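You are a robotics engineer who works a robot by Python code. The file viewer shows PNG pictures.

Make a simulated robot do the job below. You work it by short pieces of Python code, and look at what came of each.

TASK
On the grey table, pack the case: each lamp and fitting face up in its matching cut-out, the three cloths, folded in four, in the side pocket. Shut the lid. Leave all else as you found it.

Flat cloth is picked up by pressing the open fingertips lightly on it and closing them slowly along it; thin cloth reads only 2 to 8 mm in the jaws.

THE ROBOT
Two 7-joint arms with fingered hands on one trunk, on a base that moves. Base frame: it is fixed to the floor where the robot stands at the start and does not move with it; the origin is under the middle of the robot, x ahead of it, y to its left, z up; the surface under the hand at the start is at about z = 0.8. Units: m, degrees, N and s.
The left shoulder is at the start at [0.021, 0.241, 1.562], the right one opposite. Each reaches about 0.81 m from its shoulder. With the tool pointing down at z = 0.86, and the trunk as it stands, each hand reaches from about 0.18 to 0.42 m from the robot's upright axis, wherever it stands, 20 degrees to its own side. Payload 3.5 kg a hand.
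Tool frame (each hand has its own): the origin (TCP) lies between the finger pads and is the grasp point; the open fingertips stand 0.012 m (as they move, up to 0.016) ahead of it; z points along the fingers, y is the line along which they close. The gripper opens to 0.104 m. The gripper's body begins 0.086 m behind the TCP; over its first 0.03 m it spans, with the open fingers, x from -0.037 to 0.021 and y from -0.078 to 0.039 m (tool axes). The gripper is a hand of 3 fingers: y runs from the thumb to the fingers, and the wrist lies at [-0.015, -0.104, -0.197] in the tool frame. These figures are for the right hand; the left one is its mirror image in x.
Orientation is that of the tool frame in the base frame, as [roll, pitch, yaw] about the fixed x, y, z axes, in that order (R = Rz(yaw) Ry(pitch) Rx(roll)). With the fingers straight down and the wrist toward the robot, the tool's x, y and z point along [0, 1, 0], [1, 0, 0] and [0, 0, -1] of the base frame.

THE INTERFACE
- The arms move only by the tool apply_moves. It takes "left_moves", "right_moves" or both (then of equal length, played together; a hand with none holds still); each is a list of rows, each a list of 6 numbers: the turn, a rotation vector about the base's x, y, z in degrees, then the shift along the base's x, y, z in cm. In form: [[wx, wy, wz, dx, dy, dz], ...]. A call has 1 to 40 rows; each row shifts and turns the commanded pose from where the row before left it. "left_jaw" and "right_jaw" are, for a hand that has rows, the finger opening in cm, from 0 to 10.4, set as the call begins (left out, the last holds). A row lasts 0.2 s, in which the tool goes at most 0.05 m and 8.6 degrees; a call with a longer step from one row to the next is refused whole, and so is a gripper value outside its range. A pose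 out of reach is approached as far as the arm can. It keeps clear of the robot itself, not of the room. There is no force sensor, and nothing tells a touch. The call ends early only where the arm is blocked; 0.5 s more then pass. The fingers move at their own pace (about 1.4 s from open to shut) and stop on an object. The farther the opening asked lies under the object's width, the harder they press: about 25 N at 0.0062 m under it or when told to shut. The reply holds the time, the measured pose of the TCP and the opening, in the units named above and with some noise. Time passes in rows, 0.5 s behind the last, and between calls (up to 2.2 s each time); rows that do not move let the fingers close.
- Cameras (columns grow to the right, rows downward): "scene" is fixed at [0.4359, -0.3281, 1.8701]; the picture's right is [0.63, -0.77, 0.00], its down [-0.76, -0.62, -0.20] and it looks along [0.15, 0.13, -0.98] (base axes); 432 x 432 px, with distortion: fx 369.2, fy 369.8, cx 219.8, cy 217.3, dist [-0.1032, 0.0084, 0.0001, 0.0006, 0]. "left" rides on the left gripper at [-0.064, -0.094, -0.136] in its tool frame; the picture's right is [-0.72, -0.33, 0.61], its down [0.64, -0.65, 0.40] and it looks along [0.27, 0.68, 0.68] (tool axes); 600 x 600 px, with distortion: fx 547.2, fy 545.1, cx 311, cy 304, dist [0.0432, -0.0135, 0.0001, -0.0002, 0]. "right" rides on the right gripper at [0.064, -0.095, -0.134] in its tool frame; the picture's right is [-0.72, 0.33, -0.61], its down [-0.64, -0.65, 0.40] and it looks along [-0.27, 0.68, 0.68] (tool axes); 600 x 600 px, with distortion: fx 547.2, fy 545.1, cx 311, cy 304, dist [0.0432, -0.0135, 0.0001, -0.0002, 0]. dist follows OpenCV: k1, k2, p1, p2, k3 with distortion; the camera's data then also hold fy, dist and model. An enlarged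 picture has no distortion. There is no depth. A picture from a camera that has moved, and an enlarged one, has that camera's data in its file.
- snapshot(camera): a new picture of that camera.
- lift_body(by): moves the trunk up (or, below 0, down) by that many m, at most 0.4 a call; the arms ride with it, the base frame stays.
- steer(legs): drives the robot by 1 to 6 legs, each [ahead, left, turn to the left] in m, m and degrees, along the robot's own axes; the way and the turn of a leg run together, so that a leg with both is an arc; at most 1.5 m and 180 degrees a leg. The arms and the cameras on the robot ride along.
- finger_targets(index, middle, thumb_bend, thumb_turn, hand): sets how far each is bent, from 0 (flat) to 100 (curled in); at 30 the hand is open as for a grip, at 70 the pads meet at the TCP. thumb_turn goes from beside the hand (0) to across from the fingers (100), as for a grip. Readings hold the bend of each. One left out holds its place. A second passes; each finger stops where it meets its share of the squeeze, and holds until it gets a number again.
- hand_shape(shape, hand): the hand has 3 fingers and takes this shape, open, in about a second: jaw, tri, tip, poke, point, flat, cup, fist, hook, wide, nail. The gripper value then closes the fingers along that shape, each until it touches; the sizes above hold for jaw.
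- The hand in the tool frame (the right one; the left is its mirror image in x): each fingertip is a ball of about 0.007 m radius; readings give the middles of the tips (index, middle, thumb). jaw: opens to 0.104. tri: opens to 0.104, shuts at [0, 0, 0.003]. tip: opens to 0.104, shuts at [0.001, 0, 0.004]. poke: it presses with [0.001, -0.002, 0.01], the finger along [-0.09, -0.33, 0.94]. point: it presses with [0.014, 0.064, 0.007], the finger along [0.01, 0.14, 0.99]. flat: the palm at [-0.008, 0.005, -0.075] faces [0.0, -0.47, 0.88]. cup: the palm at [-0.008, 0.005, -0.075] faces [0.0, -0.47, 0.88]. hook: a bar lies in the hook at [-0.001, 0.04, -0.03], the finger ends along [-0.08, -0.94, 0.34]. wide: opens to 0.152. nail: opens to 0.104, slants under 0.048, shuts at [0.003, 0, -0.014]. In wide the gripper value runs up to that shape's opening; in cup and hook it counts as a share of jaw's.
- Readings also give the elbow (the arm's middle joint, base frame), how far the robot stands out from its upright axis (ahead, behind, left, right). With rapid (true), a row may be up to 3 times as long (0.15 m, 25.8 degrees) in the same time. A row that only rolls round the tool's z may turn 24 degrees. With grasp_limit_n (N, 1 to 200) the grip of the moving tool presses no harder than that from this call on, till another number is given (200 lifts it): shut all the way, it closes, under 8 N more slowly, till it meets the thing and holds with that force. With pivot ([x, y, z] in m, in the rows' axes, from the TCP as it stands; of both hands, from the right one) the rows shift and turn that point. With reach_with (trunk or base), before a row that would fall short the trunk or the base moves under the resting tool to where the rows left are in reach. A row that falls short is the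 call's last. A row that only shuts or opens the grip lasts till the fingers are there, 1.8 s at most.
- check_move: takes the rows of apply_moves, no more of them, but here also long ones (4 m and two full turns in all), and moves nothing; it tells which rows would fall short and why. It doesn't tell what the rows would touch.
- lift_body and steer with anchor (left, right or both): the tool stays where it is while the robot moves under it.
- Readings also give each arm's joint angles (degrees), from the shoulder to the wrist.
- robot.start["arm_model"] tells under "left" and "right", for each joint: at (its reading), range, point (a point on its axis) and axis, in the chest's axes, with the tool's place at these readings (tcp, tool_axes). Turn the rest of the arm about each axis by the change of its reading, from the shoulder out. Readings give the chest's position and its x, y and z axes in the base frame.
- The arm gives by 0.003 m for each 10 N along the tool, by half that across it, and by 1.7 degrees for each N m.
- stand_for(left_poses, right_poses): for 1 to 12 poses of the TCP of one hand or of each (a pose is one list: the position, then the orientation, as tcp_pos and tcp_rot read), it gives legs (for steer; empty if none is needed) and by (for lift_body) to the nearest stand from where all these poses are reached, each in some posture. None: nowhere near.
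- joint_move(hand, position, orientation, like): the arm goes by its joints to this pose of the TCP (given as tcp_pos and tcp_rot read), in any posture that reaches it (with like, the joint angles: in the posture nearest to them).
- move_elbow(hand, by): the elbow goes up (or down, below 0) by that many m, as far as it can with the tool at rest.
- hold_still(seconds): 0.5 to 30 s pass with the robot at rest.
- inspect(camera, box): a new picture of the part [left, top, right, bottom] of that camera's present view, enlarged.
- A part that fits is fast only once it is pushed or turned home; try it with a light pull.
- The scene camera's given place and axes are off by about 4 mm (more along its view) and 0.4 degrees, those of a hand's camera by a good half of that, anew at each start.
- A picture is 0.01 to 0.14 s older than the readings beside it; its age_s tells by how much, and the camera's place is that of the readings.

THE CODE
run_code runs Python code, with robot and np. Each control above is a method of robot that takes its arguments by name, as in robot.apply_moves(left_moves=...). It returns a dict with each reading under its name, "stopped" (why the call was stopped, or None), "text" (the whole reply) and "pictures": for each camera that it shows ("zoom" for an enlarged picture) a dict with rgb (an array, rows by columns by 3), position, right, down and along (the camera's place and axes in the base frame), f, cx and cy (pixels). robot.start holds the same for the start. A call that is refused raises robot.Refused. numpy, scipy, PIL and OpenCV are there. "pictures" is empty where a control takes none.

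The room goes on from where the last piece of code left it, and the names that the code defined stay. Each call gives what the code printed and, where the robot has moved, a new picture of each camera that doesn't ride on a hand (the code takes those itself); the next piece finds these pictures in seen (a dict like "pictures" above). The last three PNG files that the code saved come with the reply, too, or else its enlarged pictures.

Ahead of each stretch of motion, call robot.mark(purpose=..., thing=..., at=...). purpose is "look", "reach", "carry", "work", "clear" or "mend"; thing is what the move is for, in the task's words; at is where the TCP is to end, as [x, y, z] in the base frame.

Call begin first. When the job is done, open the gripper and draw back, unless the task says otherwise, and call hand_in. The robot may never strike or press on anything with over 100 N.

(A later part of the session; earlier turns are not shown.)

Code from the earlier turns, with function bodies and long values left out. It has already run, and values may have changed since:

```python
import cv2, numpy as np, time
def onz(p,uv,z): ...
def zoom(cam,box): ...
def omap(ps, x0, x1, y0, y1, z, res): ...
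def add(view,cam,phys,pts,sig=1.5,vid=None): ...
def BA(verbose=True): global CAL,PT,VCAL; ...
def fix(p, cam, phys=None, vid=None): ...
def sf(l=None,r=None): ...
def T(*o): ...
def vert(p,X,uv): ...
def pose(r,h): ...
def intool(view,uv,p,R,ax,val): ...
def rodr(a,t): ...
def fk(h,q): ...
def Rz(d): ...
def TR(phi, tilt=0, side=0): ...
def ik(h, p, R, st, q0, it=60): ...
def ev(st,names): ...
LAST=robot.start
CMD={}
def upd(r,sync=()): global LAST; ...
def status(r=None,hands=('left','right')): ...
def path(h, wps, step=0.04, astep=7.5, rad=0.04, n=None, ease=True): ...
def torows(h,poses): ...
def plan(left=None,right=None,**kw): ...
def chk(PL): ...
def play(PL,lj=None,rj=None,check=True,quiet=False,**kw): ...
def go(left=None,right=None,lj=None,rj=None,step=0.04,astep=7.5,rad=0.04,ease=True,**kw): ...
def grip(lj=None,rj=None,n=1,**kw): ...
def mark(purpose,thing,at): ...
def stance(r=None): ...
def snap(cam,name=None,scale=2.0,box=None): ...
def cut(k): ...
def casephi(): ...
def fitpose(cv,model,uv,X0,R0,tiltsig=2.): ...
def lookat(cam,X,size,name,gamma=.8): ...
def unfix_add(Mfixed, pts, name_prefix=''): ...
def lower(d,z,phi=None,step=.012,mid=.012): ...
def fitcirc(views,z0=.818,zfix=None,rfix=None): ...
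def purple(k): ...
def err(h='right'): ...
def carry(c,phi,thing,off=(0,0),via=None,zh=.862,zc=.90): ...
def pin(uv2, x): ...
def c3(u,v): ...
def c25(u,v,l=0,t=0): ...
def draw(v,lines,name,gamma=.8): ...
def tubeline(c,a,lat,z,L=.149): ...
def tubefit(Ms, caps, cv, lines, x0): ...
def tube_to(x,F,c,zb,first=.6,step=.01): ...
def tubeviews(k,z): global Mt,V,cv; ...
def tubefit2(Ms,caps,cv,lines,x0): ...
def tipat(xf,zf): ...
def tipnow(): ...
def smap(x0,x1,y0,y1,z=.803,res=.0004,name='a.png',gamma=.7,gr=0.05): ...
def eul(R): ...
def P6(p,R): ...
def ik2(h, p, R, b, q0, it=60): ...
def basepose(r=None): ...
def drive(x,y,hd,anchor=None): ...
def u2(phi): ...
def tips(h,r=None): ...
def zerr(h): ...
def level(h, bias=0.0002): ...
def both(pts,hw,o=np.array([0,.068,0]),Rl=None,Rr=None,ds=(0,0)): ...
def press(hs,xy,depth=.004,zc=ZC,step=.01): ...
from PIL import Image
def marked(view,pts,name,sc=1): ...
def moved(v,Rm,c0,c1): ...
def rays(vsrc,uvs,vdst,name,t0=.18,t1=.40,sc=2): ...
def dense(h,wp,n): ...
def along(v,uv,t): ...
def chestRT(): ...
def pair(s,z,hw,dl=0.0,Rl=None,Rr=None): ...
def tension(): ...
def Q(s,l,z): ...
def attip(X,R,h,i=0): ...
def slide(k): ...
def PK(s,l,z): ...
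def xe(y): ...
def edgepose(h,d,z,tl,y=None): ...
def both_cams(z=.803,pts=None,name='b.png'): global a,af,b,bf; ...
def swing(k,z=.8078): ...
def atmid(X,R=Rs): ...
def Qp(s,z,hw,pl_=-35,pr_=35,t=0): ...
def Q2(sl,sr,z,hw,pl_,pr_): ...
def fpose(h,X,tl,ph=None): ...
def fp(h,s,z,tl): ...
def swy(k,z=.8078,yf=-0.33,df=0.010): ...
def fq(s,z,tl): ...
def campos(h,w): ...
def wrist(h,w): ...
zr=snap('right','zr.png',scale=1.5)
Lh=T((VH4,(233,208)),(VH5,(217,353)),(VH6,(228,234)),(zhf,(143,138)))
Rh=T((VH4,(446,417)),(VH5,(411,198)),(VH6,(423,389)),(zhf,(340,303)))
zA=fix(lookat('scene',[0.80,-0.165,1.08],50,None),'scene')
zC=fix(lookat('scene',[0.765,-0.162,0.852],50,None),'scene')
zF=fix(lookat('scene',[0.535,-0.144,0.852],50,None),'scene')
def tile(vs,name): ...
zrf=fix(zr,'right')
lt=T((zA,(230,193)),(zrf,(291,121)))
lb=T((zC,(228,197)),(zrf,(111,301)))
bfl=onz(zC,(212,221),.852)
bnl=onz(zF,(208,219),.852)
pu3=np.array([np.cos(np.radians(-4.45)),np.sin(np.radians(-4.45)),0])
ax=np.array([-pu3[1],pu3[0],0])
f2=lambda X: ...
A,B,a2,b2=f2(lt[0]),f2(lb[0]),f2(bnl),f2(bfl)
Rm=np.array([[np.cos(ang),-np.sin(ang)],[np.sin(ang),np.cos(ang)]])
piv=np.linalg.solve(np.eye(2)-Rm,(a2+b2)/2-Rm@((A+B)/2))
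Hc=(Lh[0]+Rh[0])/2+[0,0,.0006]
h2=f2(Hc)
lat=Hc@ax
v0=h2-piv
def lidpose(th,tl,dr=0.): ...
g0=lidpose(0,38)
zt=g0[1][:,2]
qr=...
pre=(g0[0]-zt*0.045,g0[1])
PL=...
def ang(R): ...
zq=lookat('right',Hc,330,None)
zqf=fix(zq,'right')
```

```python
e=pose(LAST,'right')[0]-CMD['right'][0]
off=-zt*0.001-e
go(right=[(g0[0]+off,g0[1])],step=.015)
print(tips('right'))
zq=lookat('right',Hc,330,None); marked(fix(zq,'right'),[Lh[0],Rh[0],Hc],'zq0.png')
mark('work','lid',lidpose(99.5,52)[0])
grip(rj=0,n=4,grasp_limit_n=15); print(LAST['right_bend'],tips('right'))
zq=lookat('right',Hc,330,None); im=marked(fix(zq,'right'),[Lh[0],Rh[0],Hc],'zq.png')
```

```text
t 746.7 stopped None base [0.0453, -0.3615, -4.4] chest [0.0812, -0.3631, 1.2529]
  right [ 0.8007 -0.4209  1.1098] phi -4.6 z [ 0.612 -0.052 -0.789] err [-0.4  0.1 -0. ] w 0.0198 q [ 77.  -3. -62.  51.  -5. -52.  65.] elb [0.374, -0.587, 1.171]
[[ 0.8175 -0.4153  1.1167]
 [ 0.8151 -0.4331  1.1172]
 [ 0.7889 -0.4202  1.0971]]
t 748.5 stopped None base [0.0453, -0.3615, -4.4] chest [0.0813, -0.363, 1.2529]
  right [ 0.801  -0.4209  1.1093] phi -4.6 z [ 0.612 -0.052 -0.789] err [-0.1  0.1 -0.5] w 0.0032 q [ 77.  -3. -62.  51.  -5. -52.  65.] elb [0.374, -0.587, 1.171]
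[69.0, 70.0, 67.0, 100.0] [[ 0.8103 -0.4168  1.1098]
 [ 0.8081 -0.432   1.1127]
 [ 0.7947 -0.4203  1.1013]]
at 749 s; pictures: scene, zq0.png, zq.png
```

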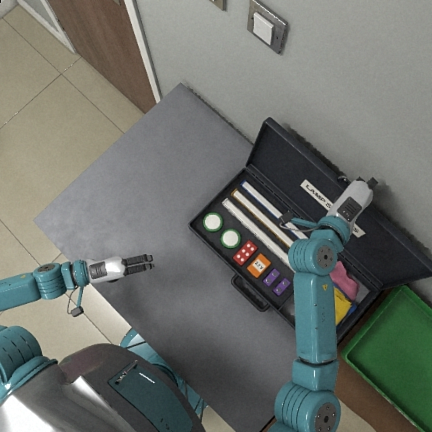

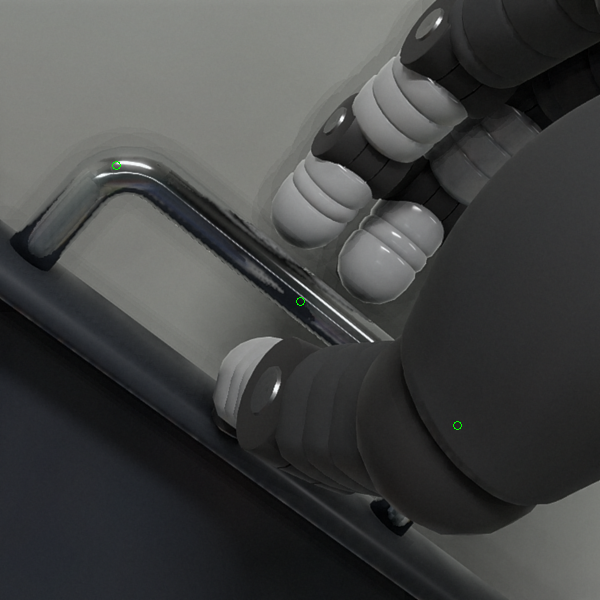

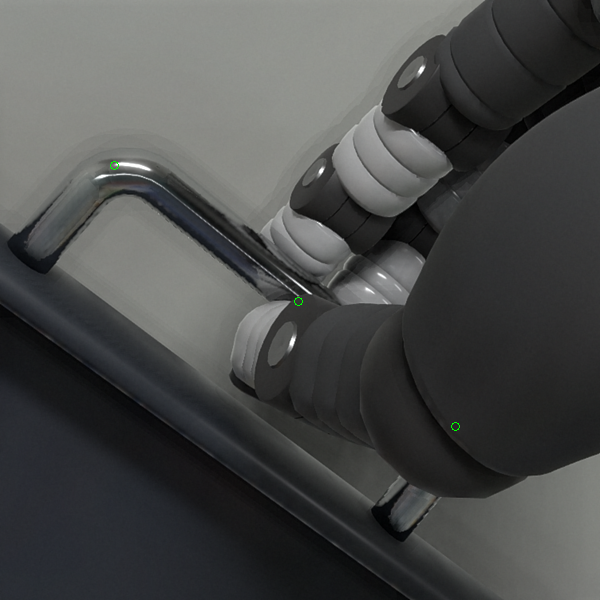

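```python
offw=CMD['right'][0]-g0[0]; print(offw)
def arcPL(t0,t1,n):
    s=np.linspace(0,1,n+1)[1:]; s=.45*s+.55*(3*s**2-2*s**3)
    out=[]
    for th in t0+(t1-t0)*s:
        p,R=lidpose(th,38+14*th/99.5); out.append((p+offw,R))
    return {'right':out}
PL=arcPL(0,38,9); print(chk(PL))
play(PL); print(LAST['right_bend'],LAST['right_fingertips'])
both_cams(None,name='bc.png')
```

```text
[-0.     -0.0008  0.0013]
every row is in reach
right fingertips at the last pose, as now bent (base frame): [[0.641, -0.403, 1.089], [0.639, -0.419, 1.091], [0.626, -0.407, 1.079]]
t 750.7 stopped None base [0.0454, -0.3615, -4.4] chest [0.0812, -0.363, 1.2538]
  right [ 0.6326 -0.4076  1.0867] phi -4.3 z [ 0.684 -0.054 -0.728] err [ 0.1  0.3 -0.8] w 0.0026 q [ 59.  12. -68. 104. -20. -83.  70.] elb [0.329, -0.66, 1.084]
[70.0, 70.0, 67.0, 100.0] [[0.0047, 0.0055, 0.0045], [-0.0099, 0.0055, 0.0024], [0.0001, -0.0099, 0.0024]]
at 751 s; pictures: scene, bc.png
```

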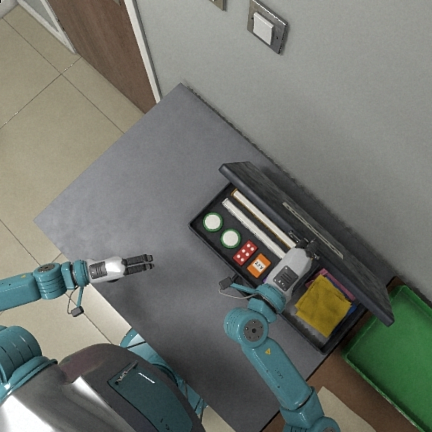

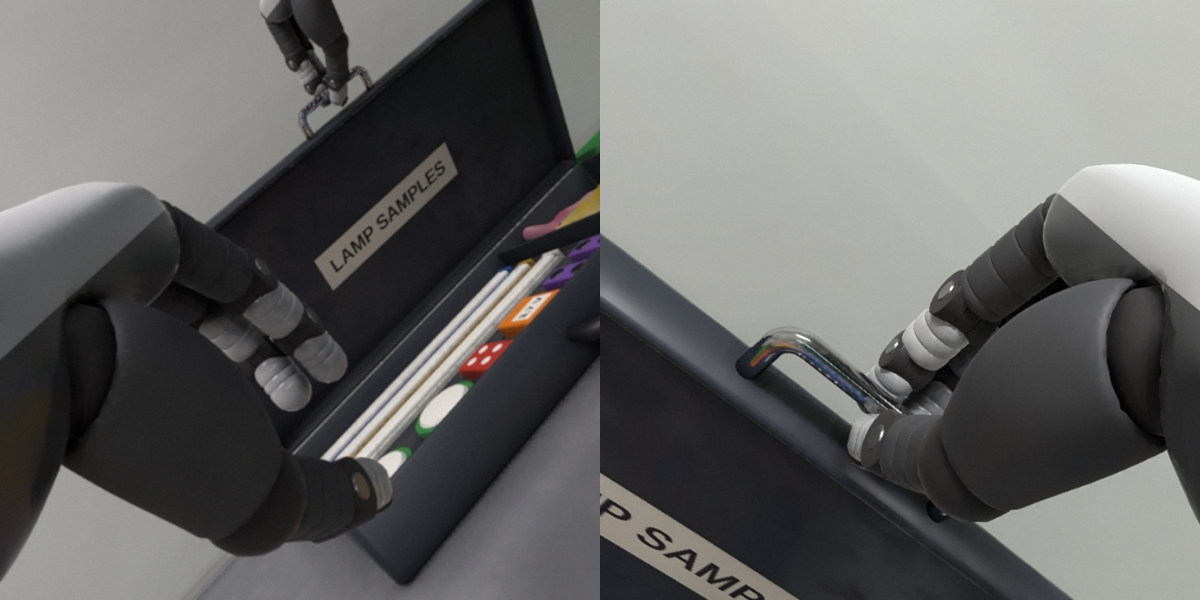

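```python
def rotpt(X,th):
    a_=np.radians(th); v=np.array([[np.cos(a_),-np.sin(a_)],[np.sin(a_),np.cos(a_)]])@(f2(X)-piv); q=piv+v
    return pu3*q[0]+ax*(X@ax)+[0,0,q[1]]
zq=lookat('right',rotpt(Hc,38),330,None); im=marked(fix(zq,'right'),[rotpt(X,38) for X in (Lh[0],Rh[0],Hc)],'zq.png')
zq2=lookat('left',rotpt(Hc,38),120,None); im=marked(fix(zq2,'left'),[rotpt(X,38) for X in (Lh[0],Rh[0],Hc)],'zq2.png')
```

```text
at 751 s; pictures: zq.png, zq2.png
```

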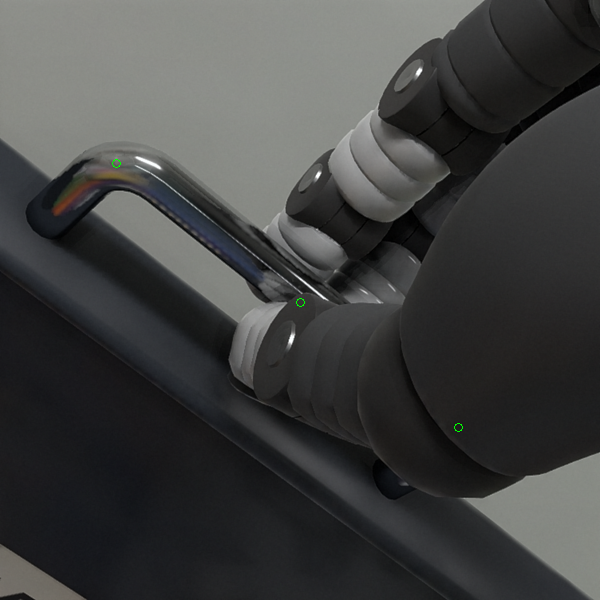

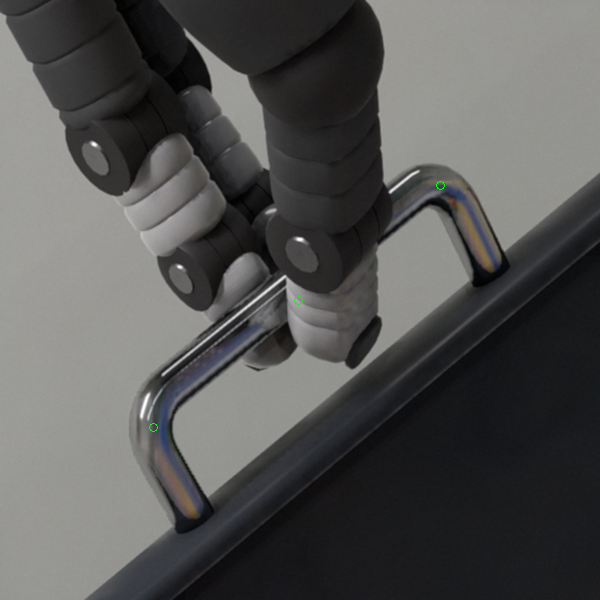

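```python
n=17; s=np.linspace(0,1,n+1)[1:]; s=.25*s+.75*(3*s**2-2*s**3)
PL={'right':[(lidpose(th,38+14*th/99.5)[0]+offw,lidpose(th,38+14*th/99.5)[1]) for th in 38+(99.5-38)*s]}
print(chk(PL))
play(PL); print(LAST['right_bend'],LAST['right_fingertips'])
both_cams(None,name='bc.png')
M=smap(0.42,0.85,-0.72,-0.10,0.86,0.0006,'sm.png')
```

```text
every row is in reach
right fingertips at the last pose, as now bent (base frame): [[0.495, -0.392, 0.863], [0.493, -0.407, 0.865], [0.483, -0.396, 0.853]]
t 754.7 stopped None base [0.0453, -0.3616, -4.4] chest [0.0815, -0.3631, 1.2535]
  right [ 0.4896 -0.3964  0.8621] phi -4.7 z [ 0.787 -0.062 -0.614] err [ 1.7  0.3 -0.1] w 0.0019 q [ 34.  13. -94.  90. -61. -87. 103.] elb [0.222, -0.656, 0.988]
[70.0, 71.0, 68.0, 100.0] [[0.0061, 0.0045, 0.0037], [-0.0091, 0.0049, 0.0029], [-0.0004, -0.0059, 0.0009]]
at 755 s; pictures: scene, bc.png, sm.png
```

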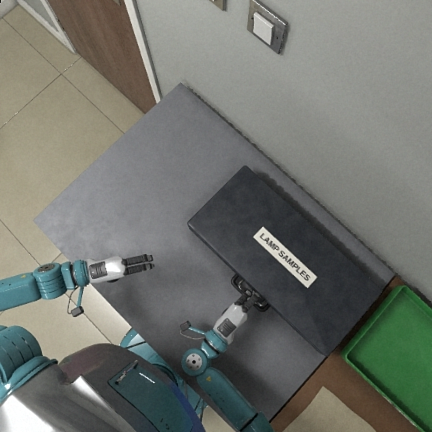

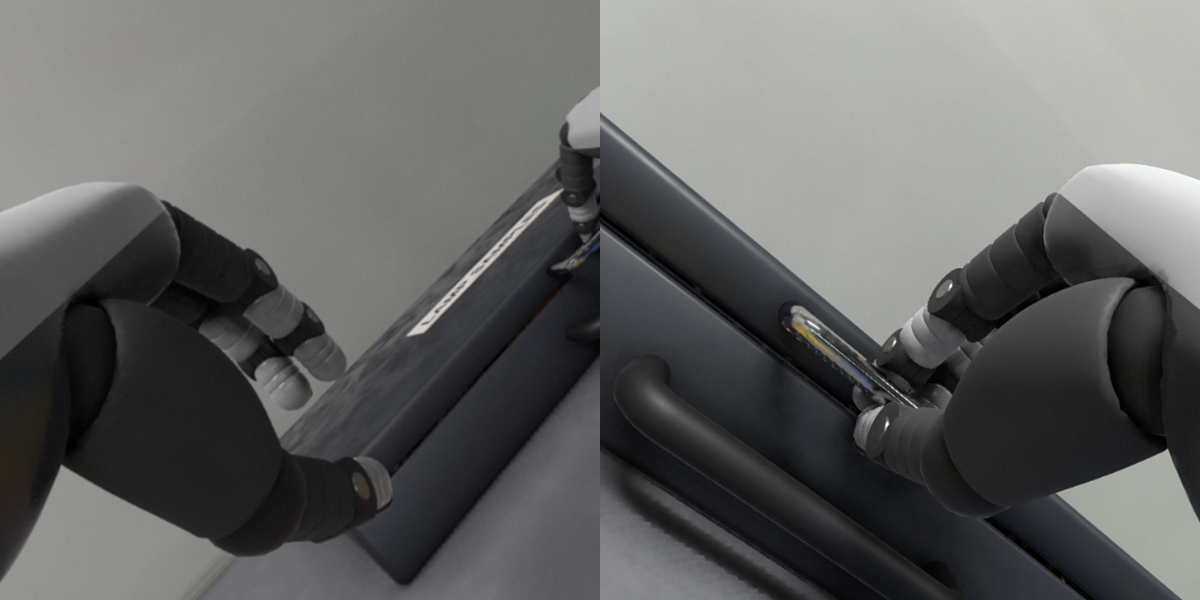

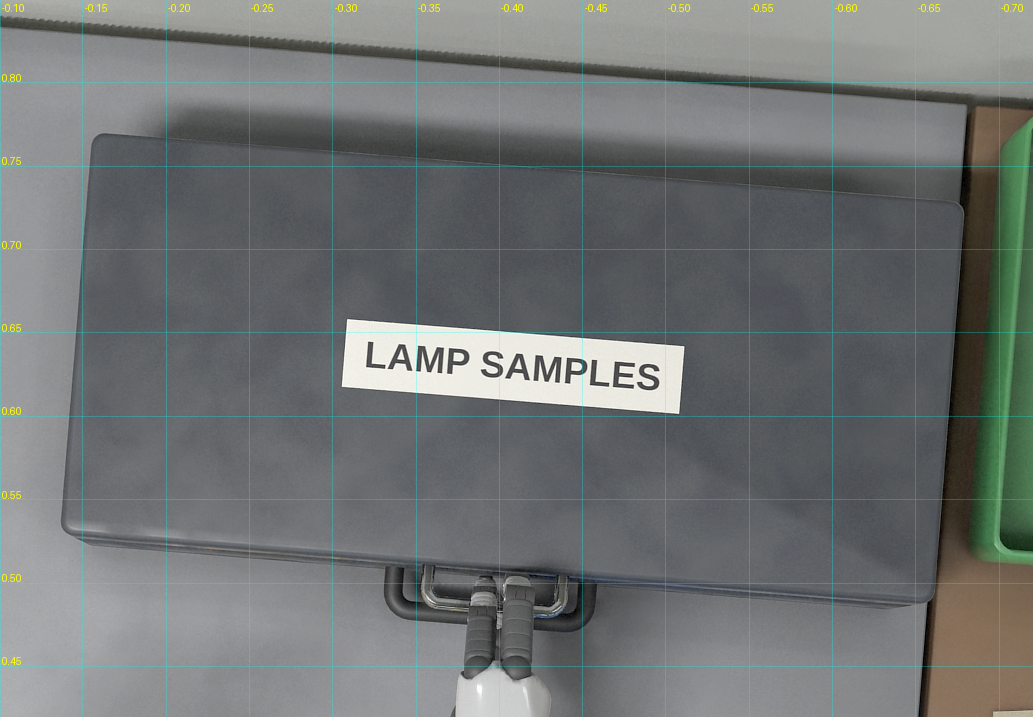

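```python
p,R=CMD['right']; zt=R[:,2]
zq=lookat('right',[0.512,-0.35,0.852],200,'zq0.png')
go(right=[(p+[0,0,-0.003],R)],step=.003); p=CMD['right'][0]
zq=lookat('right',[0.512,-0.35,0.852],200,'zq1.png')
mark('clear','lid',p-zt*0.06)
grip(rj=2.2,n=2,quiet=True)
go(right=[(p-zt*0.06,R)],step=.02)
zq=lookat('right',[0.512,-0.35,0.852],200,'zq2.png')
```

```text
t 755.4 stopped None base [0.0454, -0.3616, -4.4] chest [0.0816, -0.3633, 1.2535]
  right [ 0.4897 -0.3967  0.8596] phi -5.1 z [ 0.788 -0.064 -0.613] err [ 1.8 -0.   0.4] w 0.0016 q [ 34.  13. -94.  90. -61. -87. 104.] elb [0.221, -0.655, 0.987]
t 758.7 stopped None base [0.0453, -0.3615, -4.4] chest [0.0811, -0.3631, 1.2534]
  right [ 0.4411 -0.393   0.8957] phi -4.6 z [ 0.785 -0.063 -0.616] err [ 0.3 -0.  -0.4] w 0.0218 q [ 32.  15. -96. 103. -64. -94.  95.] elb [0.209, -0.666, 0.983]
at 759 s; pictures: scene, zq0.png, zq1.png, zq2.png
```

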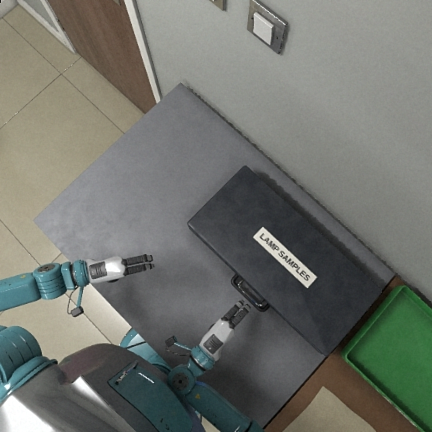

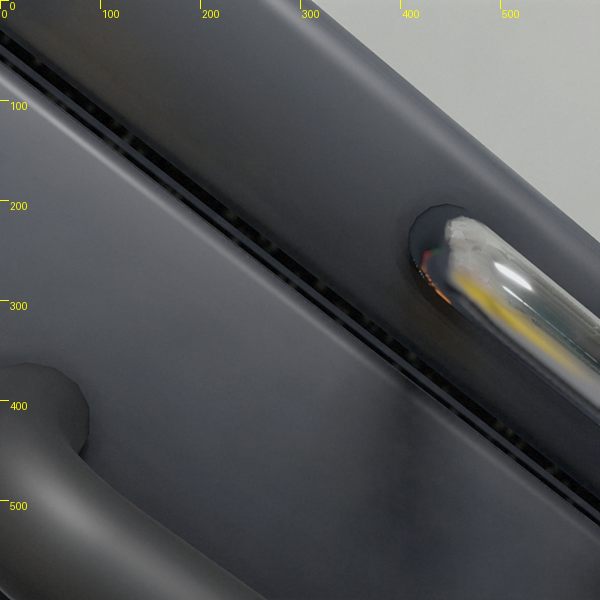

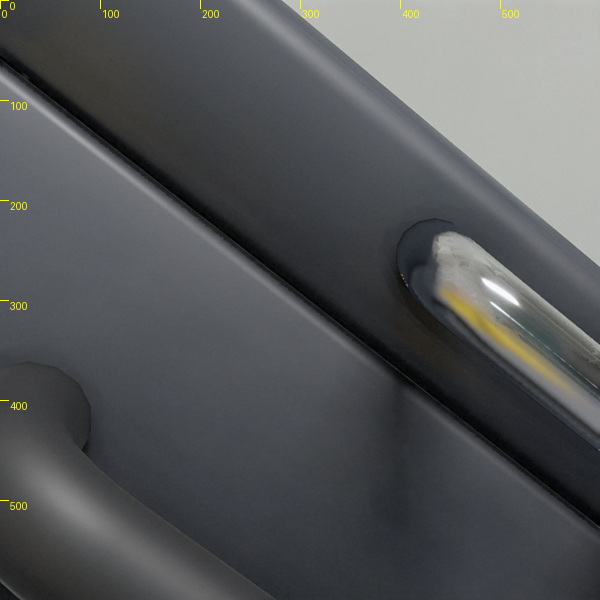

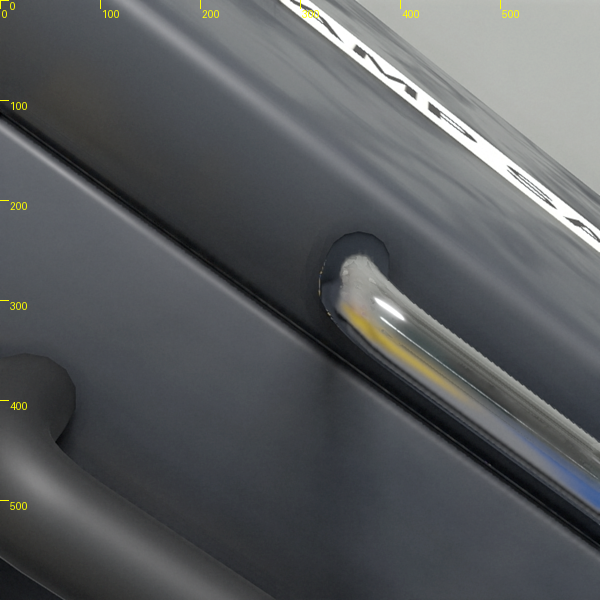

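```python
pl,Rl=CMD['left']
mark('clear','lid',[0.385,-0.47,0.965])
go(right=[([0.385,-0.47,0.965],TR(0,42))],left=[(pl+[-0.01,0.015,0.02],Rl)],lj=7.0,rj=7.0,step=.03)
both_cams(None,name='bc.png')
s_now=robot.snapshot(camera='scene')['pictures']['scene']
Image.fromarray(np.hstack([np.asarray(robot.start['pictures']['scene']['rgb']),np.asarray(s_now['rgb'])]).astype(np.uint8)).resize((1512,756),Image.LANCZOS).save('cmp.png')
```

```text
Traceback (most recent call last):
  File "code284", line 3, in <module>
    go(right=[([0.385,-0.47,0.965],TR(0,42))],left=[(pl+[-0.01,0.015,0.02],Rl)],lj=7.0,rj=7.0,step=.03)
    ~~^^^^^^^^^^^^^^^^^^^^^^^^^^^^^^^^^^^^^^^^^^^^^^^^^^^^^^^^^^^^^^^^^^^^^^^^^^^^^^^^^^^^^^^^^^^^^^^^^
  File "code11", line 68, in go
    return play(plan(left,right,step=step,astep=astep,rad=rad,ease=ease),lj,rj,**kw)
  File "code11", line 57, in play
    if 'fall short' in t and 'would fall short' in t: raise RuntimeError(t)
                                                      ^^^^^^^^^^^^^^^^^^^^^
RuntimeError: right hand would fall short: row 3, 4, 5, 6 (row 3: the arm would meet the robot's body; short by 0.024 m and 2.0 degrees; the last pose is in reach with the trunk moved by 0.1 m; with reach_with the robot looks for a place from which the rows are in reach)
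left fingertips at the last pose, as now bent (base frame): [[0.371, -0.141, 0.972], [0.381, -0.127, 0.972], [0.346, -0.117, 0.943]]
right fingertips at the last pose, as now bent (base frame): [[0.401, -0.464, 0.974], [0.401, -0.481, 0.974], [0.373, -0.47, 0.95]]
at 759 s; pictures: scene
```

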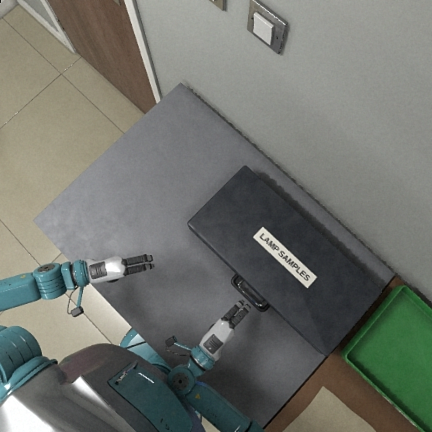

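```python
pr,Rr=CMD['right']; pl,Rl=CMD['left']
mark('clear','lid',[0.28,-0.41,0.945])
go(right=[([0.44,-0.425,0.945],TR(0,46))],left=[(pl+[0.005,0,0.005],Rl)],lj=7.0,rj=7.0,step=.02)
r=upd(robot.steer(legs=[[-0.16,0,0]]),('left','right')); status()
both_cams(None,name='bc.png')
s_now=robot.snapshot(camera='scene')['pictures']['scene']
Image.fromarray(np.hstack([np.asarray(robot.start['pictures']['scene']['rgb']),np.asarray(s_now['rgb'])]).astype(np.uint8)).resize((1512,756),Image.LANCZOS).save('cmp.png')
```

```text
t 760.9 stopped None base [0.0453, -0.3615, -4.4] chest [0.081, -0.3631, 1.2537]
  left [ 0.3734 -0.14    0.9454] phi -35.0 z [ 0.545 -0.384 -0.745] err [-1.6  0.   0.4] w 0.0723 q [-54.  48.  12. 136.   2.   7.  32.] elb [-0.019, 0.114, 1.127]
  right [ 0.4404 -0.4235  0.9426] phi -0.2 z [ 0.724 -0.    -0.69 ] err [ 0.4  1.5 -2.4] w 0.0704 q [ 36.  25. -93. 122. -54. -92.  86.] elb [0.219, -0.718, 1.007]
t 762.6 stopped None base [-0.1153, -0.3505, -4.0] chest [-0.0842, -0.3504, 1.2537]
  left [ 0.2078 -0.1264  0.9457] phi -34.8 z [ 0.549 -0.382 -0.743] err [0. 0. 0.] w 0.0723 q [-54.  48.  12. 136.   2.   7.  32.] elb [-0.186, 0.126, 1.126]
  right [ 0.2757 -0.4094  0.9429] phi -0.0 z [ 0.724  0.002 -0.69 ] err [0. 0. 0.] w 0.0704 q [ 36.  25. -93. 122. -54. -92.  86.] elb [0.056, -0.705, 1.007]
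at 763 s; pictures: scene, bc.png, cmp.png
```

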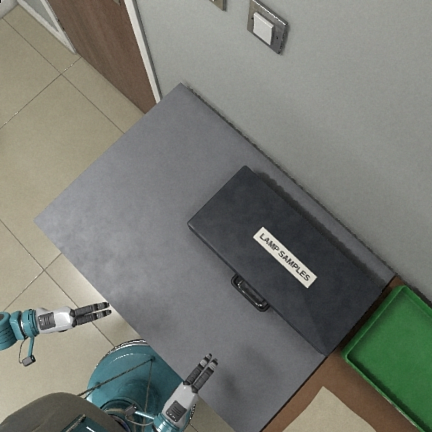

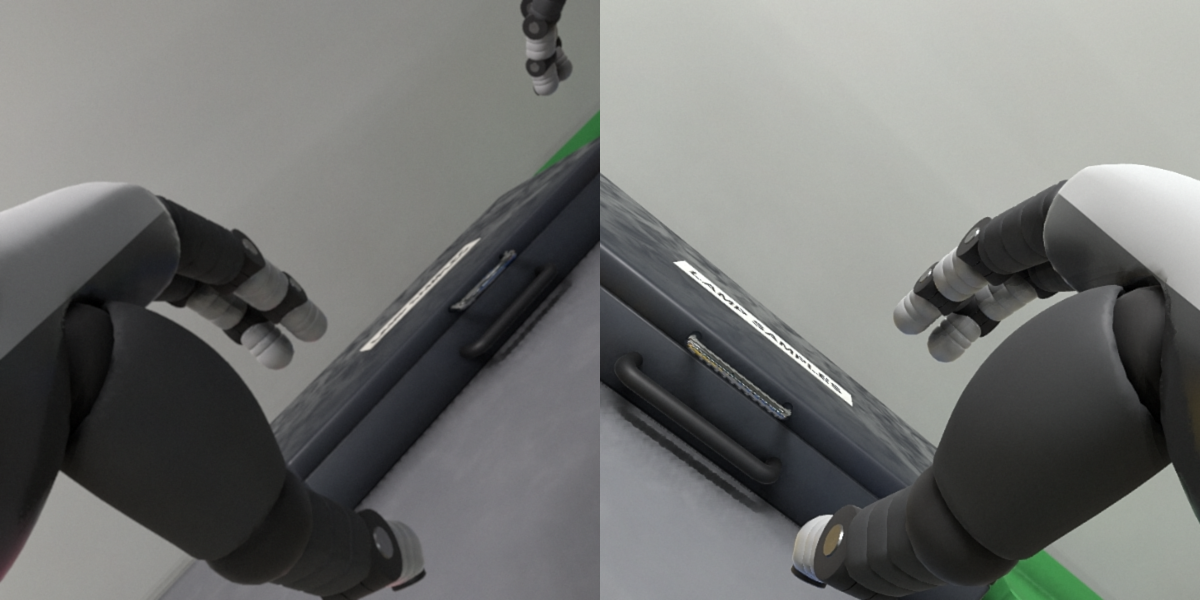

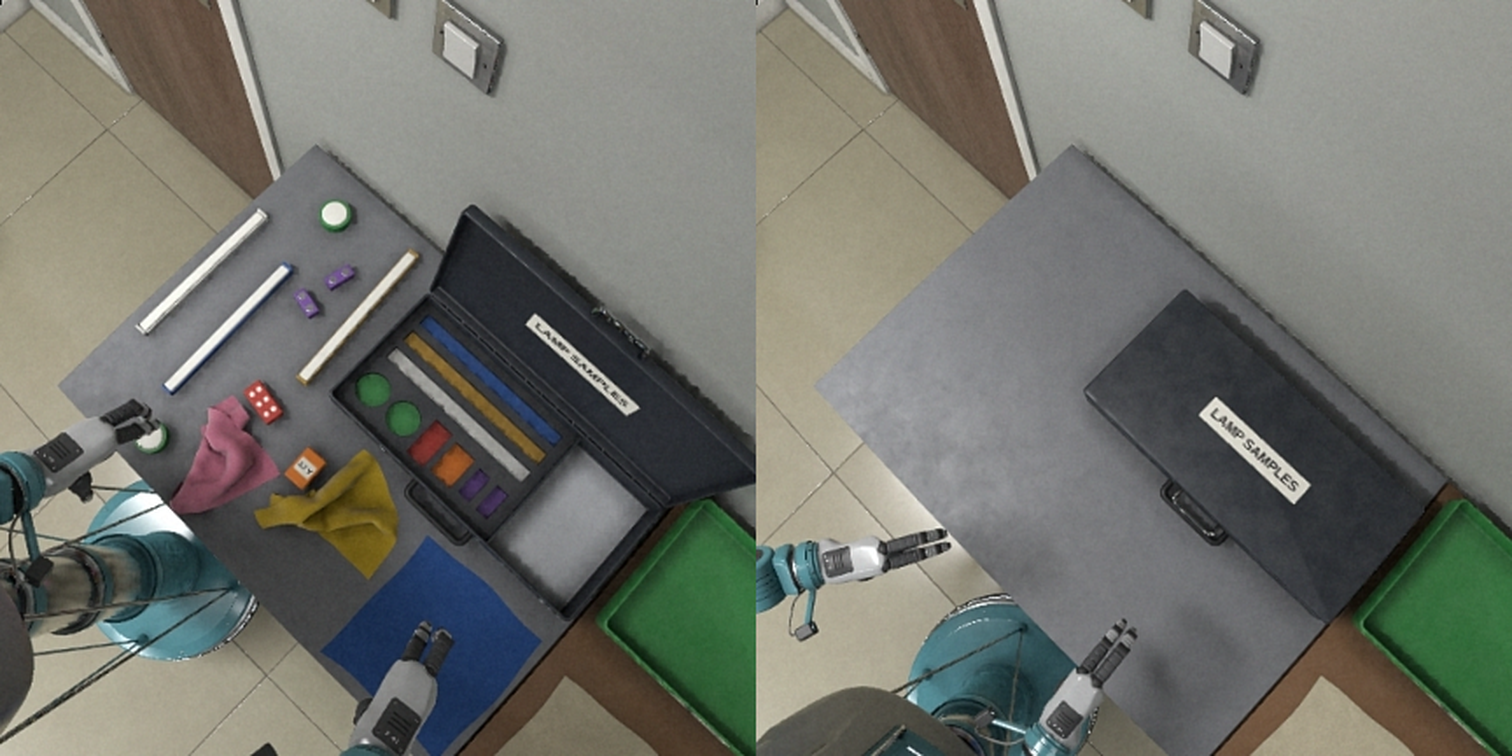

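Request:
hand_in()

```text
Handed in.
```

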